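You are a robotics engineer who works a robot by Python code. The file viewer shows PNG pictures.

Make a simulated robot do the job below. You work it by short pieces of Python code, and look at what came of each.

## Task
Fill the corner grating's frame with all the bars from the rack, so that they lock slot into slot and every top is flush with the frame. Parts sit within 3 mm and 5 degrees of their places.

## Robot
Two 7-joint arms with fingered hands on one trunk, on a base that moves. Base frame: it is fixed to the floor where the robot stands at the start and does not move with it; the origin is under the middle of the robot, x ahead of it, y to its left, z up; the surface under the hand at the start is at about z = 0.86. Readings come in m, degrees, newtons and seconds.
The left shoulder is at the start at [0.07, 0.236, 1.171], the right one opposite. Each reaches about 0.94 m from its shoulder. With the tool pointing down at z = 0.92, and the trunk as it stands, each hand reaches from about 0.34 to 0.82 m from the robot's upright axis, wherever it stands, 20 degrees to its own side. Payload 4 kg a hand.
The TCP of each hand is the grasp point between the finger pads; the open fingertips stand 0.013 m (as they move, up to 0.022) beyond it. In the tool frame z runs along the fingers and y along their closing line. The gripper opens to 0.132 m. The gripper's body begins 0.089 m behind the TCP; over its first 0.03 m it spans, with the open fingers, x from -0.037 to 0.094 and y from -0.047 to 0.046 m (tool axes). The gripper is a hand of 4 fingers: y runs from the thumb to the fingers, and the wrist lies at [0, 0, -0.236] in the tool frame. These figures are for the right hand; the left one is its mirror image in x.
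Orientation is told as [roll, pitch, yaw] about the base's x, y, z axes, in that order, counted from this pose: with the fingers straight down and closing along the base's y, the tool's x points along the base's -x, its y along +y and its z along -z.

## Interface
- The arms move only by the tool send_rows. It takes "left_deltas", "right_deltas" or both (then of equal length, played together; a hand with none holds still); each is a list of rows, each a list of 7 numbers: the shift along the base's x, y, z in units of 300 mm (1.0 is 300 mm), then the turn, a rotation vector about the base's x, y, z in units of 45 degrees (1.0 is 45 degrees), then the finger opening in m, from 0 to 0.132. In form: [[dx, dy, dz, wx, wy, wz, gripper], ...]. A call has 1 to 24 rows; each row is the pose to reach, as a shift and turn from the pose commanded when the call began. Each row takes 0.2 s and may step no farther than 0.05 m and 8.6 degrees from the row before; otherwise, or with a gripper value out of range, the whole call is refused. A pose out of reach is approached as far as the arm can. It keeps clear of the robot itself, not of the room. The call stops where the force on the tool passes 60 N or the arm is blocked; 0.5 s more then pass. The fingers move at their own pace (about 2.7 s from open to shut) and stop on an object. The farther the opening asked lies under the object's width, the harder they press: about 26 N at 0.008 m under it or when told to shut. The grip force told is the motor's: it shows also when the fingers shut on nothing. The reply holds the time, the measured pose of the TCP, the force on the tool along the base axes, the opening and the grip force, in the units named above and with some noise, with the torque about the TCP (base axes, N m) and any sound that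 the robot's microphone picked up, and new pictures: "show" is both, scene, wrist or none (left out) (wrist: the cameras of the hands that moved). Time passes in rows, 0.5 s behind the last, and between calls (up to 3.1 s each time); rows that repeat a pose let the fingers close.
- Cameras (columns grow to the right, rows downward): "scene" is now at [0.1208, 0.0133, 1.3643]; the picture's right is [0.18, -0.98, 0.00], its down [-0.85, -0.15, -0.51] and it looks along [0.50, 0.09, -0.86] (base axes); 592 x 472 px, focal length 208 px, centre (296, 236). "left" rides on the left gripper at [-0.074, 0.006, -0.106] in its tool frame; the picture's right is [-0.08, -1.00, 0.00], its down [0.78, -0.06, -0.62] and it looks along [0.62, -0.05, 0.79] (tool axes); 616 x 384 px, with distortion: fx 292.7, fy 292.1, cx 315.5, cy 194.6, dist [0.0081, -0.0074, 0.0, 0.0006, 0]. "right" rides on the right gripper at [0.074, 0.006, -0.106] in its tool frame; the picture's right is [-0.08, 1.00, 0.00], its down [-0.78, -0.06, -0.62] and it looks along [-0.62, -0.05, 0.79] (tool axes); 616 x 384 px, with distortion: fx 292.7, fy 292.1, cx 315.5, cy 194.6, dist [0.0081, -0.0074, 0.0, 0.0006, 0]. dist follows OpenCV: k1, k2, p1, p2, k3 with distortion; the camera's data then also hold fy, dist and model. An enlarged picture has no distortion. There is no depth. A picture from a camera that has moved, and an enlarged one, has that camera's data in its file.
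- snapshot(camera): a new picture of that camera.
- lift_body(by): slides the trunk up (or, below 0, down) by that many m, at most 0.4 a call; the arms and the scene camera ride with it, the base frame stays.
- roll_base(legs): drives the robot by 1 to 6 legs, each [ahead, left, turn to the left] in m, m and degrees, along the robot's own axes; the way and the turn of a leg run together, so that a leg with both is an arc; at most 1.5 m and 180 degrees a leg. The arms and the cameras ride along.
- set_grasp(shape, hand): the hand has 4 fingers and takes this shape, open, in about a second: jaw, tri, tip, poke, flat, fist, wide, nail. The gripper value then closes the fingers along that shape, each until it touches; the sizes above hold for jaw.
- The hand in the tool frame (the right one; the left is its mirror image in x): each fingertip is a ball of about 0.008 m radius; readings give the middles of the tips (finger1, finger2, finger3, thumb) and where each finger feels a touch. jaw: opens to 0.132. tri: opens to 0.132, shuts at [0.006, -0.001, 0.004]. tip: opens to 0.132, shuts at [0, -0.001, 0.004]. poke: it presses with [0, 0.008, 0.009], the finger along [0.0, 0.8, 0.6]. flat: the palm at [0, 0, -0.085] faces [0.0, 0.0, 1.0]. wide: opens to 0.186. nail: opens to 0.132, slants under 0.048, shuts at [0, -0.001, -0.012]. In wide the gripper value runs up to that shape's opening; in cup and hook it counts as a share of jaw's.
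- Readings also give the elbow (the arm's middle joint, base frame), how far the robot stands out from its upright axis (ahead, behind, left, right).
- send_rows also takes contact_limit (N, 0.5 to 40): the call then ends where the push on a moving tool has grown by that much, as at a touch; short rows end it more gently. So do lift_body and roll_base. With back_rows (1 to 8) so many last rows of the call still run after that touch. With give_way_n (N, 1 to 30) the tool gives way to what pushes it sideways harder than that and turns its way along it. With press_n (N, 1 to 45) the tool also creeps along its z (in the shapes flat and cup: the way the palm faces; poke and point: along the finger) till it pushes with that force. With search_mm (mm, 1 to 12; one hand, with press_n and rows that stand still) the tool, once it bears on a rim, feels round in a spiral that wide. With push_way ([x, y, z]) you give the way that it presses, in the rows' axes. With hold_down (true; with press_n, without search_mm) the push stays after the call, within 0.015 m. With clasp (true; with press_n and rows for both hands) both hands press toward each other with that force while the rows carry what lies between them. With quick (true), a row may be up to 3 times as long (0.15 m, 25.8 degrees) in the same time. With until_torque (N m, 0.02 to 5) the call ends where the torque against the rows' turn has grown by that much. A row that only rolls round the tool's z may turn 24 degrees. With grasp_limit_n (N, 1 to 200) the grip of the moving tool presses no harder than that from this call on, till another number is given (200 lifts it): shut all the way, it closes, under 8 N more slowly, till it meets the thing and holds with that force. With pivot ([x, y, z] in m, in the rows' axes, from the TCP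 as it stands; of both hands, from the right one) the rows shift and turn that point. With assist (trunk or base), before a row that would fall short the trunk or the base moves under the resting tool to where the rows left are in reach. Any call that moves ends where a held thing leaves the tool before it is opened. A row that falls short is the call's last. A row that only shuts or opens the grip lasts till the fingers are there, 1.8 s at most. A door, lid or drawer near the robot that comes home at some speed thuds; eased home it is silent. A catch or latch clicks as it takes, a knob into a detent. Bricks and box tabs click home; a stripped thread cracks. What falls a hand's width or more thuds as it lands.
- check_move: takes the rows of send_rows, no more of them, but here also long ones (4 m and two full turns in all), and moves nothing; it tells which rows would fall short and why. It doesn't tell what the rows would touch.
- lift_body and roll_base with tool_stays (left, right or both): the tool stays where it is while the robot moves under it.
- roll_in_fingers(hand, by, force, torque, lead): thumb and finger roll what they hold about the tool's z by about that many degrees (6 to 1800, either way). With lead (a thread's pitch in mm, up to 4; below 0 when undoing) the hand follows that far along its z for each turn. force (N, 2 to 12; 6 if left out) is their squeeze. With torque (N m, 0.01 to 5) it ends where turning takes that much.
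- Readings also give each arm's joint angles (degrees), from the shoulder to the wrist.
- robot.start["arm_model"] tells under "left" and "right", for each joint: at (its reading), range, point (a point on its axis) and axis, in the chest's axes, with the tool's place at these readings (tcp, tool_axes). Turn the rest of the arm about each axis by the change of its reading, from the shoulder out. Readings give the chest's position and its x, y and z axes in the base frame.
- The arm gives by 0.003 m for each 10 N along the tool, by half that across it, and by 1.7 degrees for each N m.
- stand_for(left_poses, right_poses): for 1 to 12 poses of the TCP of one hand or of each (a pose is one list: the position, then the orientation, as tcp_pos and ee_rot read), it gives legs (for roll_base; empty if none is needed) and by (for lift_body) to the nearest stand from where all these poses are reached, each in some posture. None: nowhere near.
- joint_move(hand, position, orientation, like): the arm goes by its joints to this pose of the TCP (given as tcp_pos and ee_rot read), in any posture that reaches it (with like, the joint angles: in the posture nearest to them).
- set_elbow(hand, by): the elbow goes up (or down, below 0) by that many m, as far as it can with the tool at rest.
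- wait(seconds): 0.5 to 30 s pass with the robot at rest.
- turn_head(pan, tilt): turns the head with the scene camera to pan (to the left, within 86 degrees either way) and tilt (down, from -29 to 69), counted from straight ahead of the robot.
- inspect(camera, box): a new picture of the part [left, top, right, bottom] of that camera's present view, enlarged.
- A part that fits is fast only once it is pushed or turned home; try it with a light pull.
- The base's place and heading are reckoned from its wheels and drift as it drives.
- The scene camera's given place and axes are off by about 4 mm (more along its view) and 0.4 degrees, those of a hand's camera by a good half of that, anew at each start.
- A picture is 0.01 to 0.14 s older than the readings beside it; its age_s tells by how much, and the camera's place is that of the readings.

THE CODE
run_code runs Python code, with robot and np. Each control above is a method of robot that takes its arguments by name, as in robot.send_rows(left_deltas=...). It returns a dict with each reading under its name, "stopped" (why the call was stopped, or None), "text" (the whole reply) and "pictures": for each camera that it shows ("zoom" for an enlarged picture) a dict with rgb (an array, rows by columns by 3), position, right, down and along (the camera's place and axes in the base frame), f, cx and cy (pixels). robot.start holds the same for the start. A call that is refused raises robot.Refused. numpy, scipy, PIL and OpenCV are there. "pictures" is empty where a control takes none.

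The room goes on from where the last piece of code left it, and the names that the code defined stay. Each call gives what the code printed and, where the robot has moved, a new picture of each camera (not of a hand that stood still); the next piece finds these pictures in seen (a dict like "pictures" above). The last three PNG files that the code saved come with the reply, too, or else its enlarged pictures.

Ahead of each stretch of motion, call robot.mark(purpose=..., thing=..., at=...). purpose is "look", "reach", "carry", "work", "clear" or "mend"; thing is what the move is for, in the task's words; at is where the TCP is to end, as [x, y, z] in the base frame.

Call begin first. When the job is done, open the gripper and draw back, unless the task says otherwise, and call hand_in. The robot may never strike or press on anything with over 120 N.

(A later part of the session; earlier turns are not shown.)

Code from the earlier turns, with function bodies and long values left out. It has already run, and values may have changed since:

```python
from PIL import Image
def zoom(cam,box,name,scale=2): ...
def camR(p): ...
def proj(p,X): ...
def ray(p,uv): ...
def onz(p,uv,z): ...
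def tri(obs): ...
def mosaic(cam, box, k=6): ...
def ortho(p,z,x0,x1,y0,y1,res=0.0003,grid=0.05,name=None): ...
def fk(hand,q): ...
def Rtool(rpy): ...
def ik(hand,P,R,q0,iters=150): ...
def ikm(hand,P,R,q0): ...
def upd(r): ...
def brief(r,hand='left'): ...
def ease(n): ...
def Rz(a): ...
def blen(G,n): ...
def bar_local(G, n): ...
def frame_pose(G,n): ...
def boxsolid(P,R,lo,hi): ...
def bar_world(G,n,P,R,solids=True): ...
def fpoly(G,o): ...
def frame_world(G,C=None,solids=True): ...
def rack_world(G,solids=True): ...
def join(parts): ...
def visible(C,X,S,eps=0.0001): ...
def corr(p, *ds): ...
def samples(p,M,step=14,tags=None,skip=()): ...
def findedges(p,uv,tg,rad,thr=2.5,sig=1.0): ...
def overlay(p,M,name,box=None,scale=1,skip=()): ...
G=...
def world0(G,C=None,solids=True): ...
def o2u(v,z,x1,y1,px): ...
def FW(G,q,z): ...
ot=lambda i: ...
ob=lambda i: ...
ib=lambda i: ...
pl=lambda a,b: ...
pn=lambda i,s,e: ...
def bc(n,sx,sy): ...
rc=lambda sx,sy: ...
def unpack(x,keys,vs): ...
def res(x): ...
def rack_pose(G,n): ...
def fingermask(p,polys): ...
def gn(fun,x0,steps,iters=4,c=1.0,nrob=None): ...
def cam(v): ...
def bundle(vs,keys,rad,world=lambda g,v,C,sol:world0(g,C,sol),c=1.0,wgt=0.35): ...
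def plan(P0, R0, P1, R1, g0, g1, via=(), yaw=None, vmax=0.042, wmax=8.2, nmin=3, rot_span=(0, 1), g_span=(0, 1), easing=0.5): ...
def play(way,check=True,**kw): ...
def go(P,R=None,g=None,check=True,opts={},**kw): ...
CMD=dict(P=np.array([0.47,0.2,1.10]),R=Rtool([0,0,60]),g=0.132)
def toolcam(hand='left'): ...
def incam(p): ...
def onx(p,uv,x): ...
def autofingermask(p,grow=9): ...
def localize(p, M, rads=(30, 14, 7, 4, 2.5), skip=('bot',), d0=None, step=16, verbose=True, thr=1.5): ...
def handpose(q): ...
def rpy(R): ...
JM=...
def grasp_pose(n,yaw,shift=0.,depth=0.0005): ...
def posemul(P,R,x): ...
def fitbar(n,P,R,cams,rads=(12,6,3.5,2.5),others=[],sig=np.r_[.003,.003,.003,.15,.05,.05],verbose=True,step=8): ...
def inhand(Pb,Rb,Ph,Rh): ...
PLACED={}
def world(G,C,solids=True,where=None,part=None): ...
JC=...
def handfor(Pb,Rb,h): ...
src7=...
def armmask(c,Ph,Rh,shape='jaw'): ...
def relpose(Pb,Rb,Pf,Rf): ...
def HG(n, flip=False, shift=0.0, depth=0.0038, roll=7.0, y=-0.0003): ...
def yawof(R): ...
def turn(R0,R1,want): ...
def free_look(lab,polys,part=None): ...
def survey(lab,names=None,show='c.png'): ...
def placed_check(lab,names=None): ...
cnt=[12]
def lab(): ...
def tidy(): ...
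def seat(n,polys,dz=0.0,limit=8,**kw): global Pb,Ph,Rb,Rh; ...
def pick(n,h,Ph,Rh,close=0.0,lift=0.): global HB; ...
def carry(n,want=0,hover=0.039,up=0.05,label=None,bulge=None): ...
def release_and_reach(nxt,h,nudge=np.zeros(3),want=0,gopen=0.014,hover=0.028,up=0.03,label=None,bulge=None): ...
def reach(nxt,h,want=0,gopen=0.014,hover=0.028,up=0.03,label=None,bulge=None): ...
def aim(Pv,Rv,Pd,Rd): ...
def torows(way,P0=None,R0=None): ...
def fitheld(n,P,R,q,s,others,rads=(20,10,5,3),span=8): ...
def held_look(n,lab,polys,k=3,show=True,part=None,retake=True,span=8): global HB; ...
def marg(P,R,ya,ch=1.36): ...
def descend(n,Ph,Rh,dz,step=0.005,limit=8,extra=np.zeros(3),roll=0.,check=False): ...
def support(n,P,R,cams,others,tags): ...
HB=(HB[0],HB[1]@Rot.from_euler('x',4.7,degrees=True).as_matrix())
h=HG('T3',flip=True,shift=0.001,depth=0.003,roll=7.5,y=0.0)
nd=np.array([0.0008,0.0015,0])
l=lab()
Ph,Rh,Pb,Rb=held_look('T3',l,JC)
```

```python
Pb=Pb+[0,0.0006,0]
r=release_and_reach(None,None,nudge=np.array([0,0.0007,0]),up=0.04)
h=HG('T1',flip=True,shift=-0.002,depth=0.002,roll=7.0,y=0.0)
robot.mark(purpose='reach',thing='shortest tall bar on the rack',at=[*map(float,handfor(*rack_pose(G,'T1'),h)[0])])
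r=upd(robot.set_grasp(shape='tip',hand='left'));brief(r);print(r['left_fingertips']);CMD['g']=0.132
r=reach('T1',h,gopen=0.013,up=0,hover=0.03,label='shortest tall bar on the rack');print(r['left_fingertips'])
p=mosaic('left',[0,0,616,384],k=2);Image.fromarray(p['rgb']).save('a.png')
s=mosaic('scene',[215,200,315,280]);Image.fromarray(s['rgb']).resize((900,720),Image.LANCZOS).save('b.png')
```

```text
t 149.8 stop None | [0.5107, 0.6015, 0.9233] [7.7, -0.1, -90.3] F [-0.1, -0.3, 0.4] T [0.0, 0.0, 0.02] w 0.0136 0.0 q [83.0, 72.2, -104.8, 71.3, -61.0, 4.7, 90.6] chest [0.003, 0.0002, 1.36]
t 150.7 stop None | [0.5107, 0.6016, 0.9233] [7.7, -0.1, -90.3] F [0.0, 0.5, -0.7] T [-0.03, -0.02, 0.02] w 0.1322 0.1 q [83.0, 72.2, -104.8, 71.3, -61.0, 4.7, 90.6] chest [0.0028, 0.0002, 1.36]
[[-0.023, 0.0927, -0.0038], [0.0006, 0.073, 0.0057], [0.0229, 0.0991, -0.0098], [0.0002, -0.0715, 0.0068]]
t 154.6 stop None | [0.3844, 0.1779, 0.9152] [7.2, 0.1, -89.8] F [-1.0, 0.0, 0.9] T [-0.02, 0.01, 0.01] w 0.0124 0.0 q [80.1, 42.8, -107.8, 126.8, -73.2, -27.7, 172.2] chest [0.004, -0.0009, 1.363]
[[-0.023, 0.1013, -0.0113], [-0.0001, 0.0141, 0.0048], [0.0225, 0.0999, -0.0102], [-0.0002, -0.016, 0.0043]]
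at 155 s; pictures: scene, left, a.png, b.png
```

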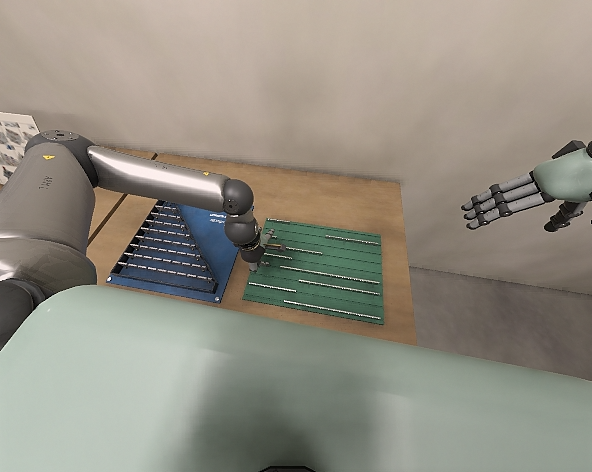

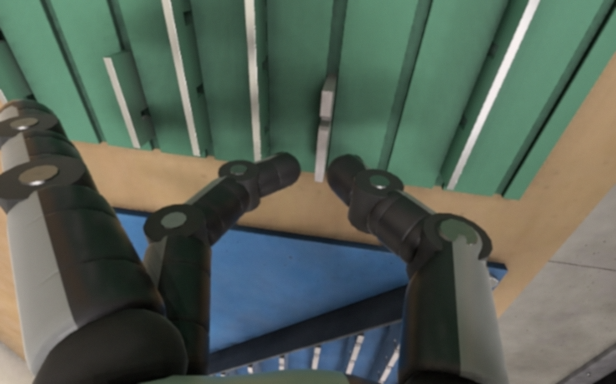

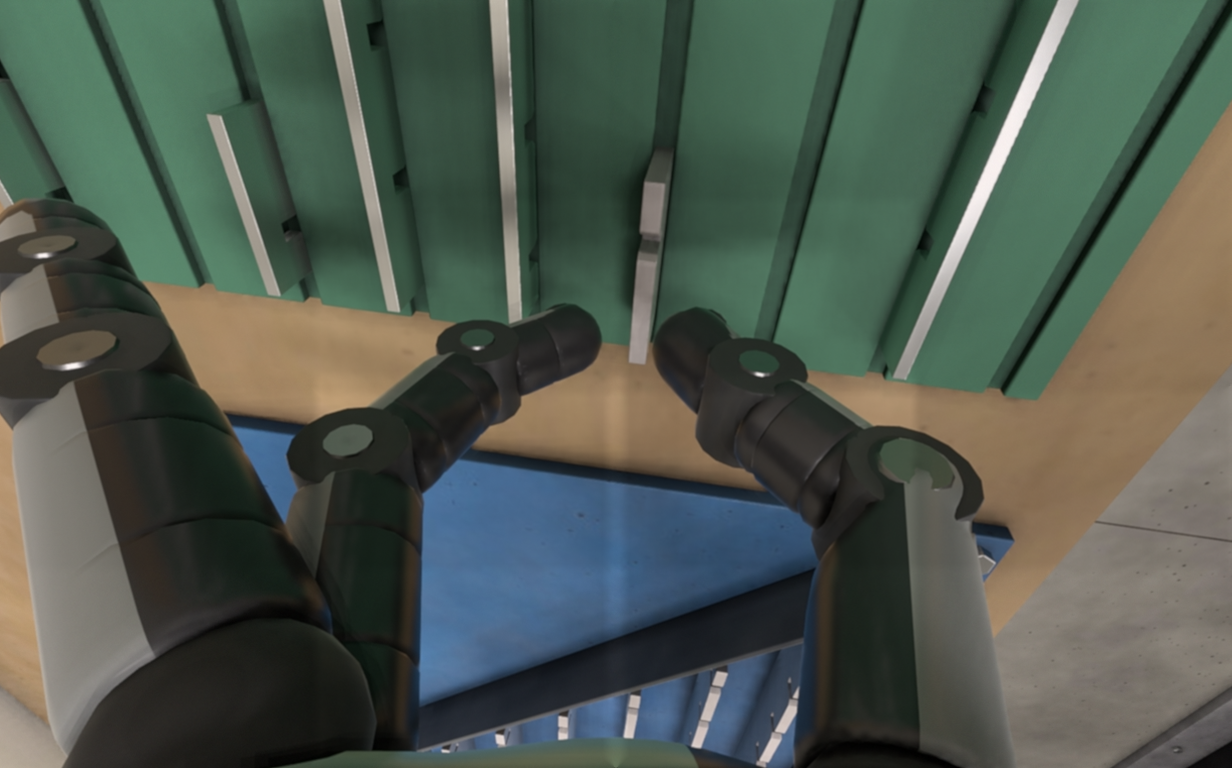

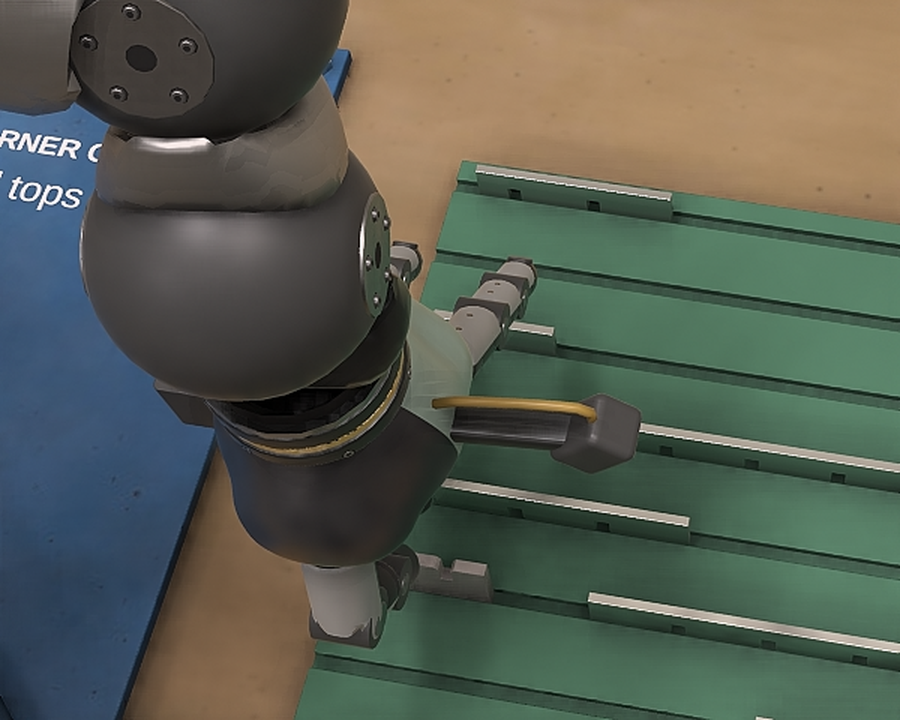

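```python
TM=[[(0,384),(0,92),(45,92),(100,170),(140,235),(140,205),(185,192),(213,155),(285,145),(306,165),(300,190),(262,215),(218,252),(218,384)],[(392,384),(402,275),(342,228),(321,175),(335,148),(370,150),(440,205),(498,230),(515,384)]]
TCl=[[(0,384),(0,92),(45,92),(100,170),(150,240),(160,200),(200,190),(228,158),(298,148),(309,160),(307,188),(275,215),(232,252),(228,384)],[(385,384),(392,270),(328,215),(316,175),(330,148),(400,168),(485,212),(505,384)]]
Ph,Rh=free_look(lab(),TM)
r=pick('T1',h,Ph,Rh);print(r['left_fingertips'])
Pf,Rf=frame_pose(G,'T1');Pd,Rd=handfor(Pf+[0,0,0.039],Rf,HB);P0=CMD['P']
way=plan(P0,CMD['R'],P0+[0,0,0.008],CMD['R'],0,0,nmin=1);way+=plan(way[-1][0],CMD['R'],Pd,Rd,0,0,via=[P0+[0.003,0.006,0.03],P0+[0.025,0.06,0.052],Pd+[-0.008,-0.02,0.012]],vmax=0.046)
print(len(way),robot.check_move(left_deltas=torows(way))['text'][:250])
p=mosaic('left',[200,50,420,250],k=4);Image.fromarray(p['rgb']).save('a.png')
```

```text
loc n 1017 med 0.39 d [-1.37  0.29  0.39  0.96 -0.36  0.86]
 hand-cmd [1.5 1.5 1. ] [ 0.02 -0.2   0.03]
t 157.6 stop None | [0.3835, 0.1756, 0.8847] [6.7, 0.0, -89.7] F [-0.4, -0.3, 0.0] T [0.03, 0.04, -0.03] w 0.0018 25.9 q [76.3, 42.0, -108.8, 123.0, -69.8, -30.3, 168.3] chest [0.0041, -0.0011, 1.363]
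 touch [None, [-0.0002, 0.0034, 0.0042], None, [-0.0001, -0.0019, 0.0039]]
[[-0.0236, 0.0868, -0.0001], [-0.0008, 0.0078, 0.0055], [0.0232, 0.0841, 0.001], [0.0001, -0.0081, 0.0026]]
16 every row is in reach
left fingertips at the last pose, as now bent (base frame): [[0.667, 0.617, 0.935], [0.589, 0.639, 0.921], [0.664, 0.663, 0.934], [0.573, 0.639, 0.921]]
at 158 s; pictures: scene, left, a.png
```

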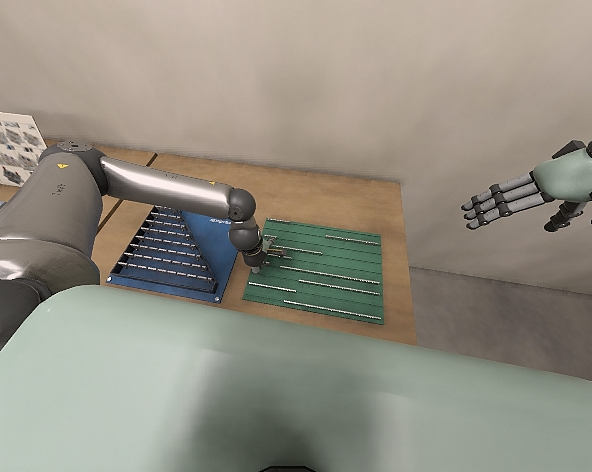

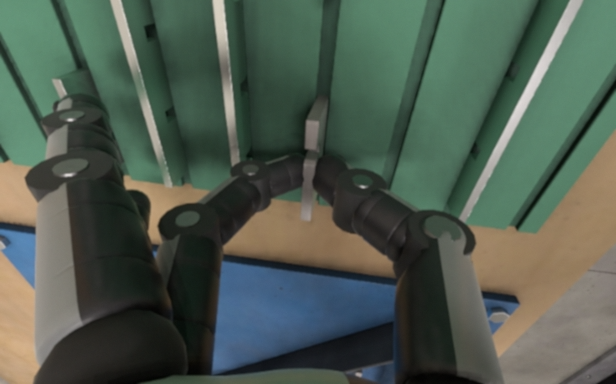

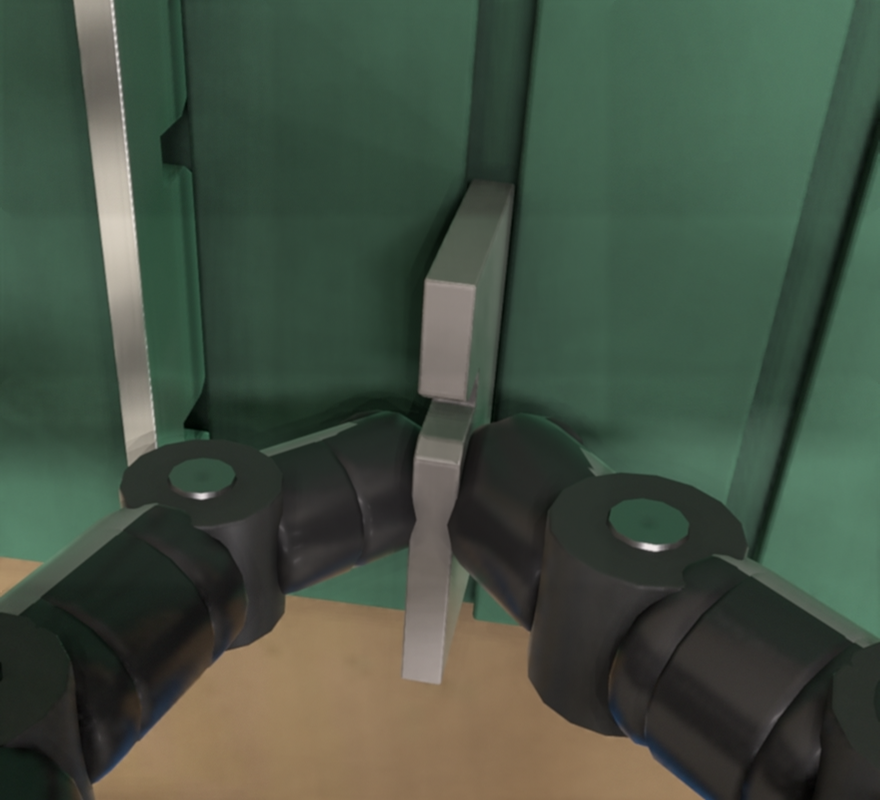

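```python
TCl=[[(20,384),(20,160),(50,95),(95,88),(125,165),(155,195),(200,190),(228,158),(298,148),(306,160),(305,188),(275,215),(232,252),(228,384)],[(385,384),(392,270),(328,215),(316,175),(330,148),(400,168),(485,212),(505,384)]]
robot.mark(purpose='carry',thing='shortest tall bar, to its pins in the corner of the frame',at=[*map(float,Pd-[0,0,0.039])])
r=play(way);print(r['left_touch'],r['left_fingertips'])
HB=HG('T1',flip=True,shift=-0.002,depth=0.002,roll=11.0,y=0.001)
l=lab();Ph,Rh,Pb,Rb=held_look('T1',l,TCl);placed_check(l)
```

```text
t 162.1 stop None | [0.58, 0.6397, 0.9242] [6.9, 0.2, -89.8] F [-1.0, -0.5, -0.2] T [0.0, -0.01, -0.03] w 0.0018 26.2 q [82.4, 52.3, -113.0, 35.8, -60.6, 21.2, 81.2] chest [0.0036, 0.0008, 1.3635]
[None, [0.0007, 0.0028, 0.0042], None, [0.0005, -0.0022, 0.0029]] [[-0.0223, 0.0781, 0.0024], [0.0001, 0.0068, 0.0053], [0.0228, 0.0772, 0.0029], [-0.0001, -0.0079, 0.0011]]
loc n 580 med 0.41 d [-0.31 -0.97  1.02 -0.65  1.02 -0.06]
loc n 1046 med 0.17 d [-0.04 -0.01  0.03  0.03  0.19  0.05]
 roll scan best 1.9 (42), other 3.6 (-1)
bar T1 n [132, 20] med 0.23 inl 0.82 sd [0.29 0.1  0.55 0.24 0.43 0.17]
 bar-target [-0.12  0.86 38.22] [-2.24  0.91 -0.11] | in hand [-2.45  1.46 -2.34] roll 9.2 | hand-cmd [-0.3  0.6 -1.3] [ 0.15  0.08 -0.04]
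  placed T9 [-0.15 -0.27 -0.04] [-0.1  -0.02 -0.02]
  placed T8 [-0.53  0.28 -0.01] [-0.05 -0.02 -0.02]
  placed T7 [0.44 0.23 0.  ] [ 0.04 -0.03 -0.02]
  placed T6 [ 0.32 -0.29  0.12] [-0.    0.01 -0.01]
  placed T5 [-0.46  0.33 -0.02] [-0.29 -0.02 -0.01]
  placed T4 [-0.37  0.22 -0.02] [-0.36 -0.02 -0.03]
  placed T2 [-0.43 -0.17  0.01] [-0.13  0.01  0.01]
  placed T3 [ 0.28 -0.07 -0.  ] [-0.44 -0.01 -0.1 ]
at 162 s; pictures: scene, left, a.png, b.png
```

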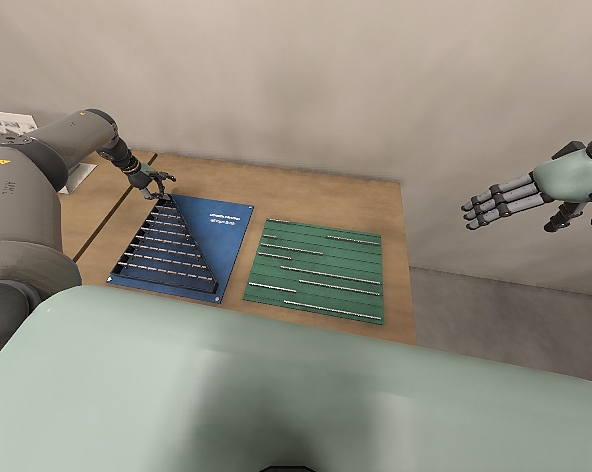

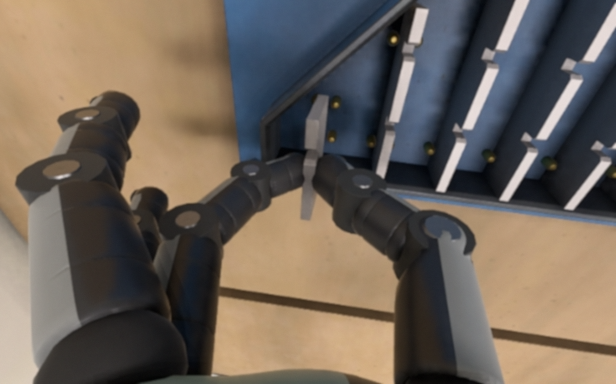

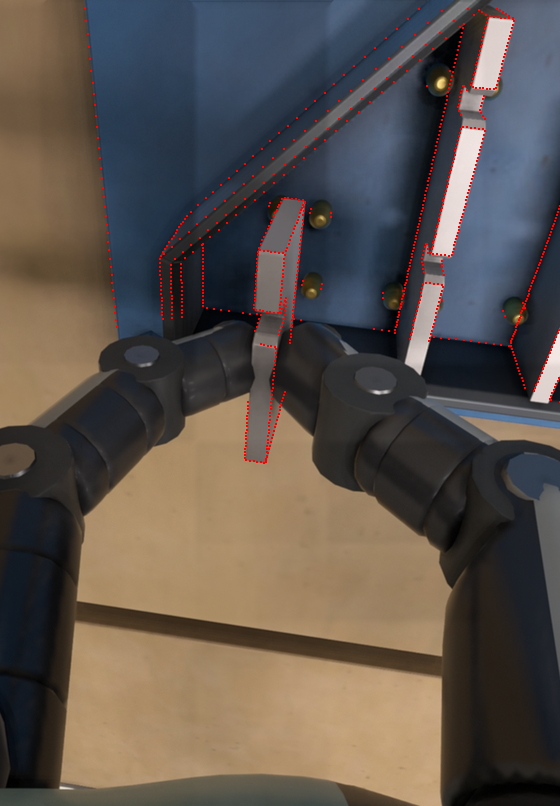

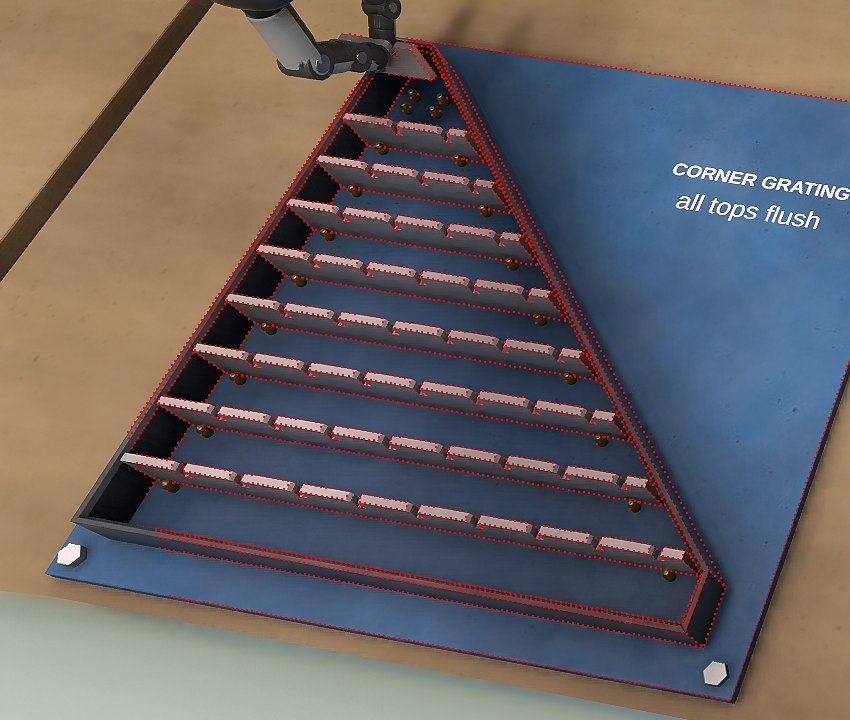

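```python
r=seat('T1',TCl,dz=0.0,check=True);print(r['left_touch'],r['left_fingertips'])
q=cam('L%d'%cnt[0]);overlay(q,join([world(G,q['position'],part='frame'),bar_world(G,'T1',Pb,Rb)]),'b.png',box=(550,100,1350,800))
```

```text
t 164.6 stop None | [0.579, 0.6385, 0.8859] [9.1, -0.9, -89.8] F [1.1, -0.1, -1.1] T [0.04, 0.01, 0.01] w 0.0018 26.4 q [76.3, 52.1, -110.1, 34.1, -54.7, 22.2, 81.9] chest [0.0038, 0.0008, 1.3635]
loc n 494 med 0.44 d [-0.41  0.35  0.83  1.02 -0.5   1.35]
loc n 1003 med 0.15 d [ 0.    0.04 -0.1  -0.    0.13  0.06]
 roll scan best 0.9 (32), other 7.5 (-2)
bar T1 n [114, 17] med 0.23 inl 0.92 sd [0.57 0.13 0.93 0.25 0.87 0.18]
 bar-target [ 0.42 -0.69  0.55] [ 1.01 -0.46  0.06] | in hand [-2.4   1.39 -2.39] roll 8.1 | hand-cmd [-0.4  0.1 -0.3] [ 0.05  0.12 -0.17]
[None, [0.0001, 0.0039, 0.0036], None, [-0.0005, -0.0015, 0.0042]] [[-0.0223, 0.0781, 0.0024], [-0.0002, 0.0075, 0.0042], [0.0228, 0.0772, 0.0029], [-0.0001, -0.0079, 0.0011]]
at 165 s; pictures: scene, left, a.png, b.png
```

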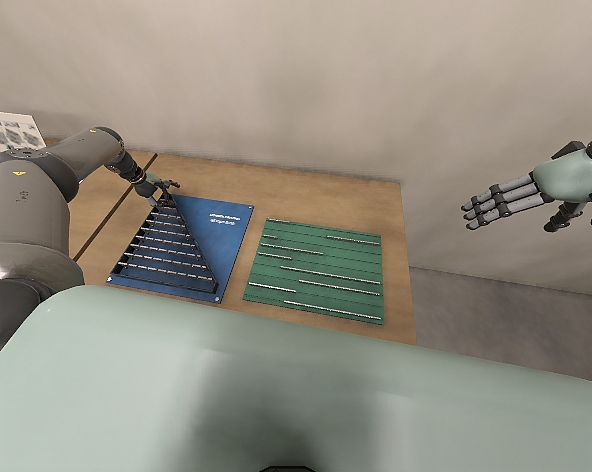

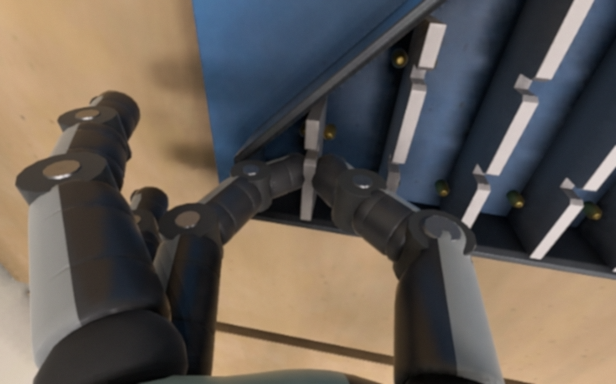

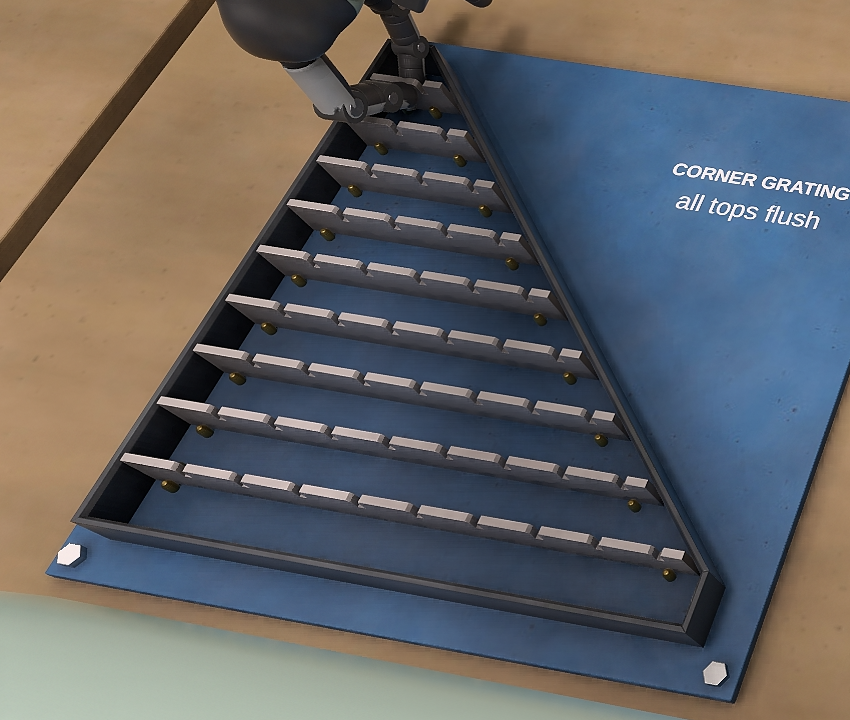

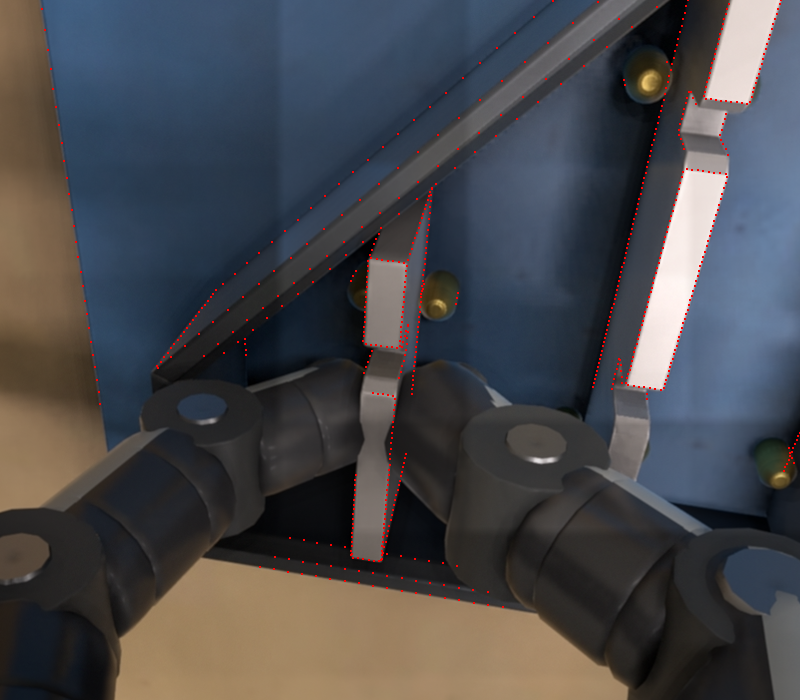

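```python
exec(src7[:src7.index('def relpose')].replace("pts=[(x,.103,-.02),(x,.06,-.06),(x,.025,-.09)]","pts=[(x,.078,.003),(x,.066,-.025),(x,.05,-.052),(x,.025,-.09)]"))
def HC(n,roll=9.,flip=False): return HG(n,flip,shift=(-0.0036 if int(n[1])%2 else 0.0044),depth=0.0012,roll=roll,y=0.0006)
h=HC('C2');print(rpy(handfor(*rack_pose(G,'C2'),h)[1]),rpy(handfor(*frame_pose(G,'C2'),h)[1]))
Pb=Pb+[0.0004,0.0004,0]
r=release_and_reach('C2',h,nudge=np.array([0.0003,0.0004,-0.0005]),gopen=0.011,label='two-slot cross bar on the rack');print(r['left_fingertips'])
Ph,Rh=free_look(lab(),TM)
r=pick('C2',h,Ph,Rh);print(r['left_fingertips']);r=carry('C2',want=-90,hover=0.029,up=0.052,label='two-slot cross bar, to its slots in the frame');print(r['left_fingertips'])
TCl=[[(10,384),(10,160),(55,100),(120,85),(145,110),(175,200),(200,190),(228,158),(298,148),(306,160),(305,188),(275,215),(232,252),(228,384)],[(385,384),(392,270),(328,215),(316,175),(330,148),(400,168),(485,212),(505,384)]]
l=lab();Ph,Rh,Pb,Rb=held_look('C2',l,TCl);placed_check(l)
```

```text
[  9.      -0.     -89.7569] [   9.        0.     -179.7561]
t 166.1 stop None | [0.5798, 0.64, 0.8852] [9.1, -0.9, -89.8] F [0.9, 0.1, 0.6] T [-0.01, -0.02, -0.01] w 0.0126 0.0 q [76.1, 51.4, -110.5, 32.8, -54.7, 23.0, 81.6] chest [0.0036, 0.0008, 1.3635]
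t 170.1 stop None | [0.5735, 0.1613, 0.9038] [9.0, -0.2, -89.6] F [0.0, -0.1, -0.5] T [0.01, -0.02, 0.0] w 0.0099 0.0 q [77.5, 31.5, -98.5, 88.2, -69.1, -17.6, 145.1] chest [0.0048, -0.0014, 1.366]
[[-0.0231, 0.1018, -0.0127], [-0.0005, 0.0129, 0.0048], [0.0229, 0.1025, -0.0112], [-0.0001, -0.0149, 0.0034]]
loc n 594 med 0.38 d [-0.77 -0.57  0.98  0.25 -1.43 -0.02]
 hand-cmd [0.5 0.1 0.9] [-0.22  0.06  0.1 ]
t 172.3 stop None | [0.5729, 0.1611, 0.8736] [8.7, 0.4, -90.2] F [-0.4, -0.9, -0.1] T [-0.01, -0.03, 0.02] w 0.0018 26.0 q [74.9, 30.1, -99.5, 84.8, -66.4, -18.8, 142.4] chest [0.0048, -0.0015, 1.3659]
 touch [None, [-0.0001, 0.002, 0.0046], None, [0.0001, -0.0007, 0.0027]]
[[-0.0232, 0.0935, -0.0051], [0.0003, 0.0072, 0.0054], [0.0236, 0.0937, -0.0051], [-0.0001, -0.0073, 0.0021]]
 rows 18
t 177.1 stop None | [0.3077, 0.3749, 0.9133] [9.1, 0.0, -179.4] F [-0.6, 0.7, -0.9] T [0.01, -0.01, 0.01] w 0.0018 25.4 q [73.8, 88.5, -105.0, 126.1, -58.8, -10.6, 32.7] chest [0.0018, -0.0002, 1.3675]
 touch [None, [-0.0007, 0.0027, 0.0042], None, [0.0, -0.0015, 0.0027]]
[[-0.0236, 0.0774, 0.0041], [0.0003, 0.0072, 0.0054], [0.0225, 0.0774, 0.0028], [-0.0001, -0.0073, 0.0021]]
loc n 998 med 0.48 d [ 0.73 -0.77  0.72 -0.27 -0.48  0.98]
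loc n 599 med 0.15 d [-0.07  0.08 -0.02 -0.04  0.24 -0.03]
 roll scan best 1.9 (56), other -5.7 (-7)
bar C2 n [202, 25] med 0.16 inl 0.92 sd [0.15 0.08 0.4  0.24 0.4  0.09]
 bar-target [ 0.47 -0.44 27.14] [ 1.69 -0.36  0.41] | in hand [-4.16  1.51 -1.26] roll 10.8 | hand-cmd [ 0.2  0.3 -2. ] [-0.1   0.01  0.31]
  placed T9 [-0.12 -0.36  0.09] [ 0.26 -0.04 -0.01]
  placed T8 [-0.56  0.22  0.05] [ 0.37 -0.01 -0.02]
  placed T7 [0.52 0.12 0.11] [ 0.53 -0.04 -0.02]
  placed T6 [ 0.33 -0.46  0.17] [0.77 0.01 0.02]
  placed T5 [-0.52  0.27 -0.  ] [ 0.71 -0.01 -0.03]
  placed T4 [-0.37  0.14  0.03] [ 0.43 -0.02 -0.04]
  placed T2 [-0.31 -0.12  0.02] [0.19 0.01 0.01]
  placed T3 [ 0.39 -0.12  0.02] [-0.04 -0.01 -0.1 ]
  placed T1 [-0.08 -0.15  0.05] [ 0.17 -0.    0.01]
at 177 s; pictures: scene, left, a.png, b.png
```

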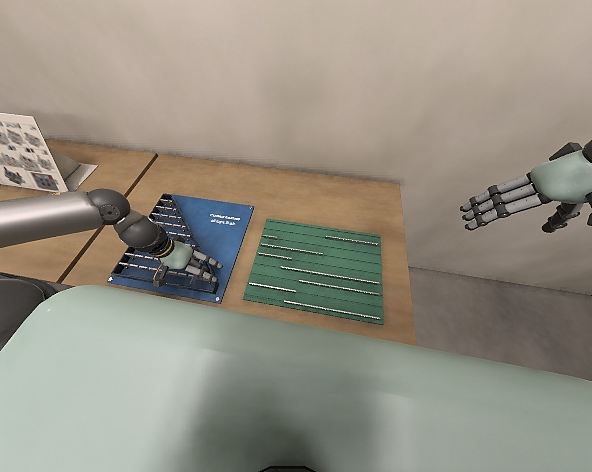

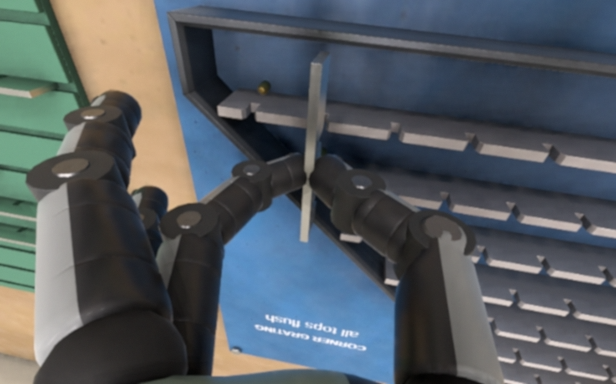

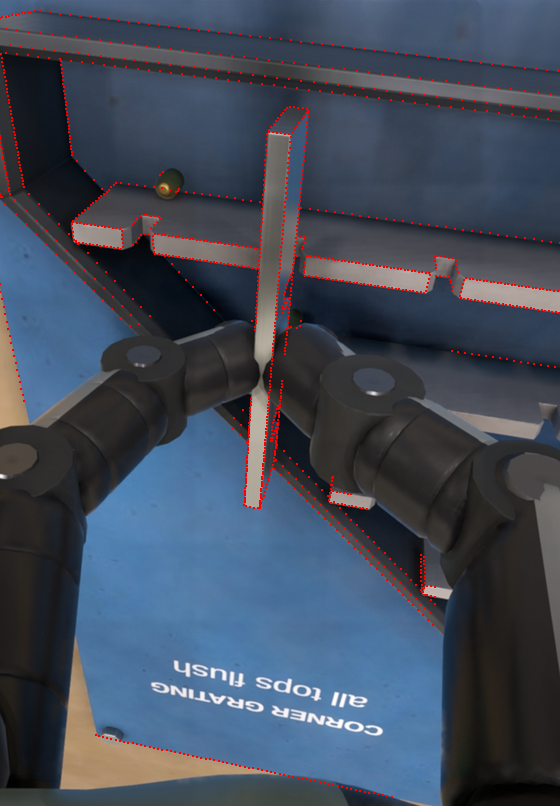

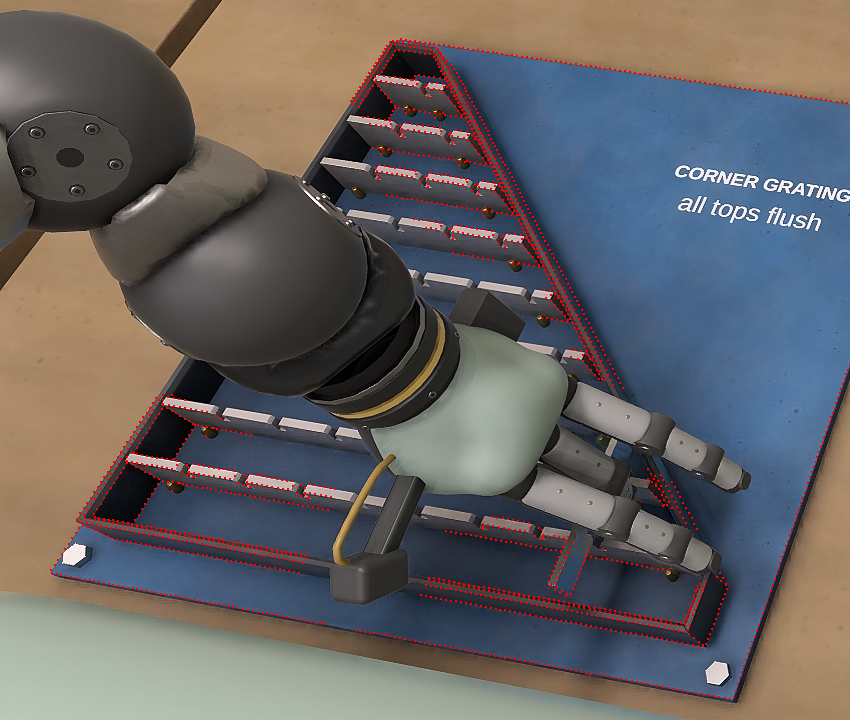

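```python
def crossoff(n):
    k=int(n[1]);o=np.array([PLACED['T%d'%j][0]-frame_pose(G,'T%d'%j)[0] for j in range(9,9-k,-1)]);o=(o.max(0)+o.min(0))/2;o[2]=0;return o
print(crossoff('C2'))
r=seat('C2',TCl,dz=0.0,limit=6,extra=crossoff('C2'),check=True);print(r['left_touch'],r['left_fingertips'])
q=cam('L%d'%cnt[0]);overlay(q,join([world(G,q['position'],part='frame'),bar_world(G,'C2',Pb,Rb)]),'b.png',box=(550,100,1350,800))
```

```text
[-0.0001  0.0003  0.    ]
t 178.7 stop None | [0.3066, 0.3748, 0.8875] [10.7, -0.3, 179.7] F [-0.1, -0.8, 0.4] T [0.0, -0.01, 0.0] w 0.0018 26.1 q [70.6, 86.8, -106.8, 122.1, -53.6, -9.8, 28.5] chest [0.002, -0.0003, 1.3675]
loc n 884 med 0.52 d [-0.39 -0.53  0.7  -1.06 -0.82 -0.57]
loc n 578 med 0.14 d [-0.04  0.09 -0.12 -0.01  0.14  0.03]
 roll scan best -0.1 (34), other -7.7 (-2)
bar C2 n [167, 21] med 0.22 inl 0.96 sd [0.19 0.08 0.44 0.29 0.48 0.1 ]
 bar-target [-0.23  0.44  1.38] [ 0.08 -0.71 -0.3 ] | in hand [-4.14  1.54 -1.18] roll 10.8 | hand-cmd [0.2 0.4 0.5] [-0.01 -0.08 -0.19]
[None, [-0.0004, 0.0032, 0.0035], None, [-0.0004, -0.0008, 0.003]] [[-0.0236, 0.0774, 0.0041], [0.0003, 0.0072, 0.0054], [0.0225, 0.0774, 0.0028], [-0.0001, -0.0073, 0.0021]]
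at 179 s; pictures: scene, left, a.png, b.png
```

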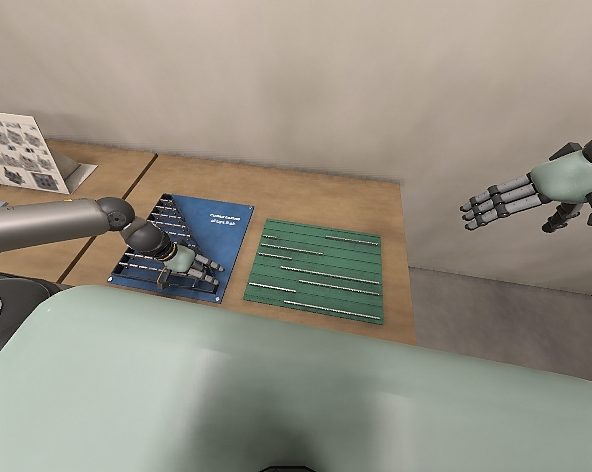

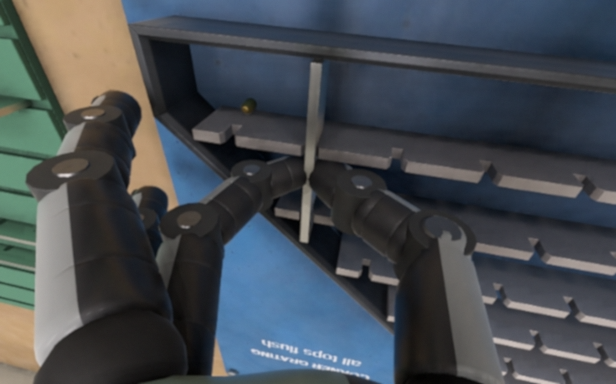

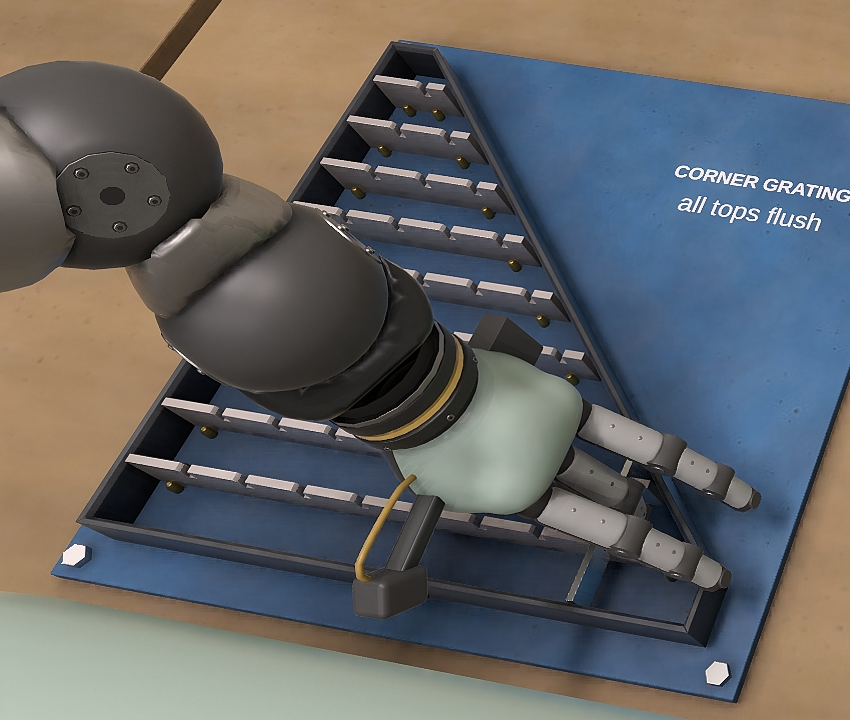

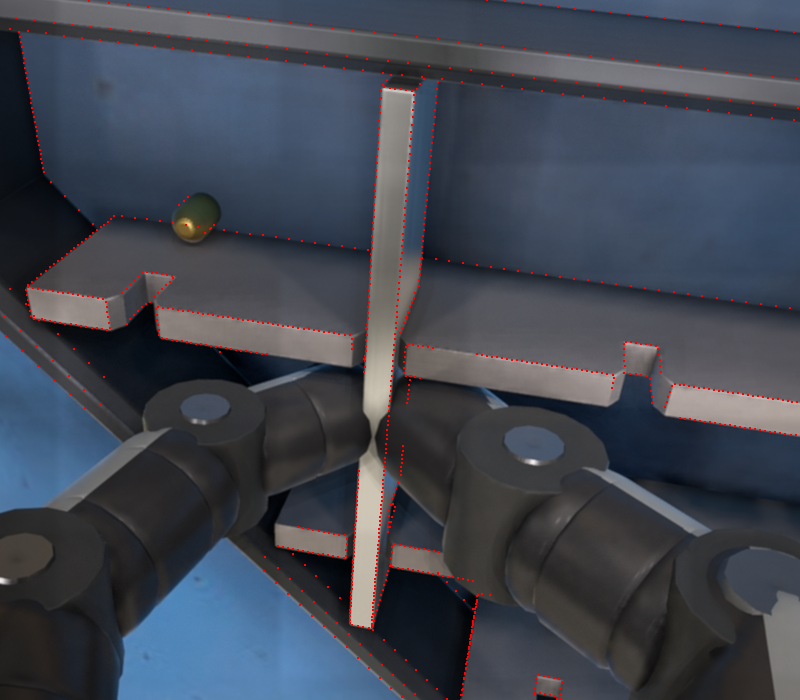

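```python
h=HC('C1',roll=10.)
r=release_and_reach('C1',h,nudge=np.array([0,0,-0.0013]),want=90,gopen=0.011,label='one-slot cross bar on the rack')
Ph,Rh=free_look(lab(),TM)
r=pick('C1',h,Ph,Rh);print(r['left_fingertips']);r=carry('C1',want=-90,hover=0.029,up=0.05,label='one-slot cross bar, to its slot in the frame');print(r['left_fingertips'])
l=lab();Ph,Rh,Pb,Rb=held_look('C1',l,TCl);placed_check(l,['T9','T8','C2'])
```

```text
t 180.3 stop None | [0.3071, 0.3761, 0.8865] [10.7, -0.3, 179.7] F [0.6, 0.8, -0.3] T [0.04, 0.02, 0.0] w 0.0109 0.0 q [70.5, 86.7, -106.8, 122.0, -53.4, -9.8, 28.4] chest [0.0018, -0.0003, 1.3675]
t 184.1 stop None | [0.4955, 0.171, 0.8999] [9.7, 0.1, -89.8] F [0.3, -0.5, 0.5] T [-0.02, -0.01, -0.01] w 0.0113 0.1 q [77.5, 38.8, -101.3, 106.8, -70.0, -24.0, 155.7] chest [0.0035, -0.0008, 1.3608]
loc n 698 med 0.57 d [-0.13 -0.7   0.91  0.7   0.05  0.77]
 hand-cmd [-1.2  1.4 -2.3] [-0.03  0.26 -0.02]
t 186.5 stop None | [0.4971, 0.1701, 0.8746] [10.1, 0.1, -89.9] F [0.0, -0.3, 0.9] T [-0.01, 0.02, 0.0] w 0.0011 25.9 q [74.8, 37.6, -103.0, 103.8, -66.1, -26.3, 153.1] chest [0.0043, -0.0001, 1.3634]
 touch [None, [0.0006, 0.0032, 0.0035], None, [-0.0001, -0.0009, 0.0025]]
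[[-0.0232, 0.094, -0.0048], [-0.0006, 0.0068, 0.0048], [0.0231, 0.0942, -0.0046], [-0.0006, -0.008, 0.0018]]
 rows 19
t 190.8 stop None | [0.2789, 0.341, 0.9155] [9.7, 0.0, -179.6] F [0.7, -0.6, -1.0] T [0.01, 0.0, 0.0] w 0.0011 26.3 q [72.3, 88.7, -105.8, 133.0, -58.0, -14.9, 37.6] chest [0.0025, 0.0002, 1.3655]
 touch [None, [-0.0002, 0.0033, 0.0037], None, [-0.0003, -0.0009, 0.0033]]
[[-0.0235, 0.0774, 0.0027], [-0.0006, 0.0068, 0.0048], [0.0225, 0.0819, 0.0014], [-0.0006, -0.008, 0.0018]]
loc n 897 med 0.35 d [-0.49  0.05 -0.35  0.59  0.66  0.61]
loc n 529 med 0.13 d [-0.04  0.01 -0.04 -0.09  0.11 -0.05]
 roll scan best -0.1 (25), other -6.3 (-8)
bar C1 n [110] med 0.18 inl 0.91 sd [0.51 0.15 0.94 0.36 0.78 0.18]
 bar-target [-0.9   1.87 29.52] [0.25 0.09 0.17] | in hand [ 4.89  1.3  -0.92] roll 10.0 | hand-cmd [-2.2  2.4  0.7] [0.27 0.1  0.14]
  placed T9 [-0.08 -0.44  0.21] [ 0.34 -0.04 -0.02]
  placed T8 [-0.56  0.17  0.1 ] [ 0.51 -0.01 -0.03]
  placed C2 [-0.28  0.43  0.03] [-0.25 -0.01 -0.05]
at 191 s; pictures: scene, left, a.png, b.png
```

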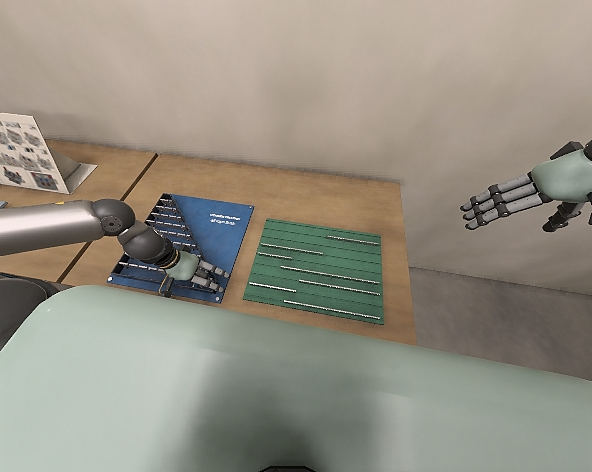

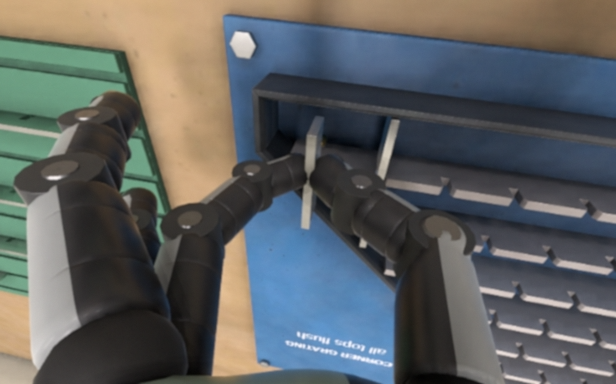

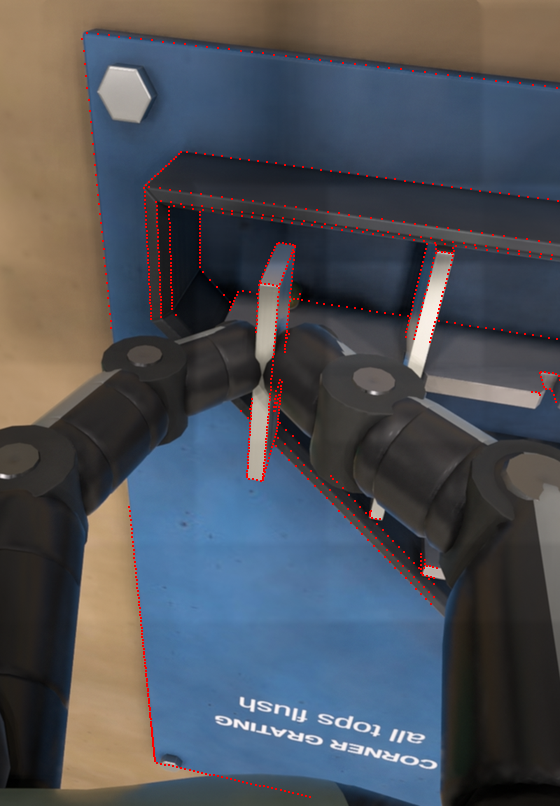

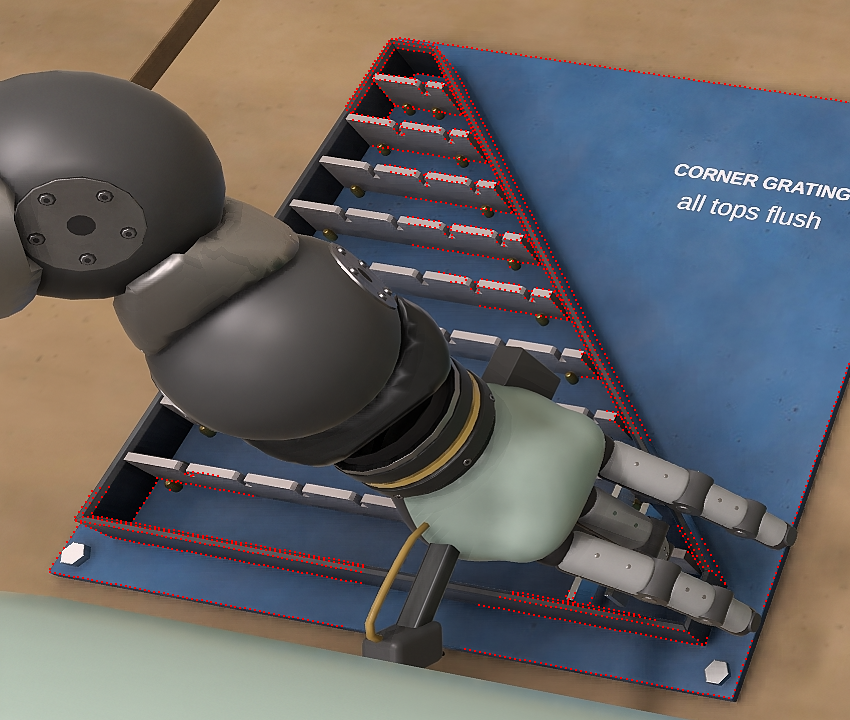

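```python
r=seat('C1',TCl,dz=0.0222,limit=6,extra=crossoff('C1'),check=True)
```

```text
t 191.9 stop None | [0.2783, 0.3381, 0.9104] [10.3, -0.1, -179.7] F [0.8, 0.2, 0.5] T [-0.01, -0.02, -0.02] w 0.0011 26.9 q [71.4, 88.2, -106.3, 132.2, -56.4, -15.0, 36.7] chest [0.0026, 0.0001, 1.3655]
loc n 849 med 0.33 d [-0.12 -0.07 -0.45 -0.59 -0.81  1.12]
loc n 516 med 0.13 d [-0.03  0.   -0.04 -0.04  0.12 -0.02]
 roll scan best -0.1 (25), other -6.3 (-8)
bar C1 n [110] med 0.17 inl 0.90 sd [0.51 0.15 0.94 0.36 0.78 0.18]
 bar-target [-0.79 -0.36 23.34] [-0.28  0.13  0.1 ] | in hand [ 4.89  1.3  -0.93] roll 10.0 | hand-cmd [-1.   1.2  0.9] [-0.02  0.23  0.24]
at 192 s; pictures: scene, left, a.png
```

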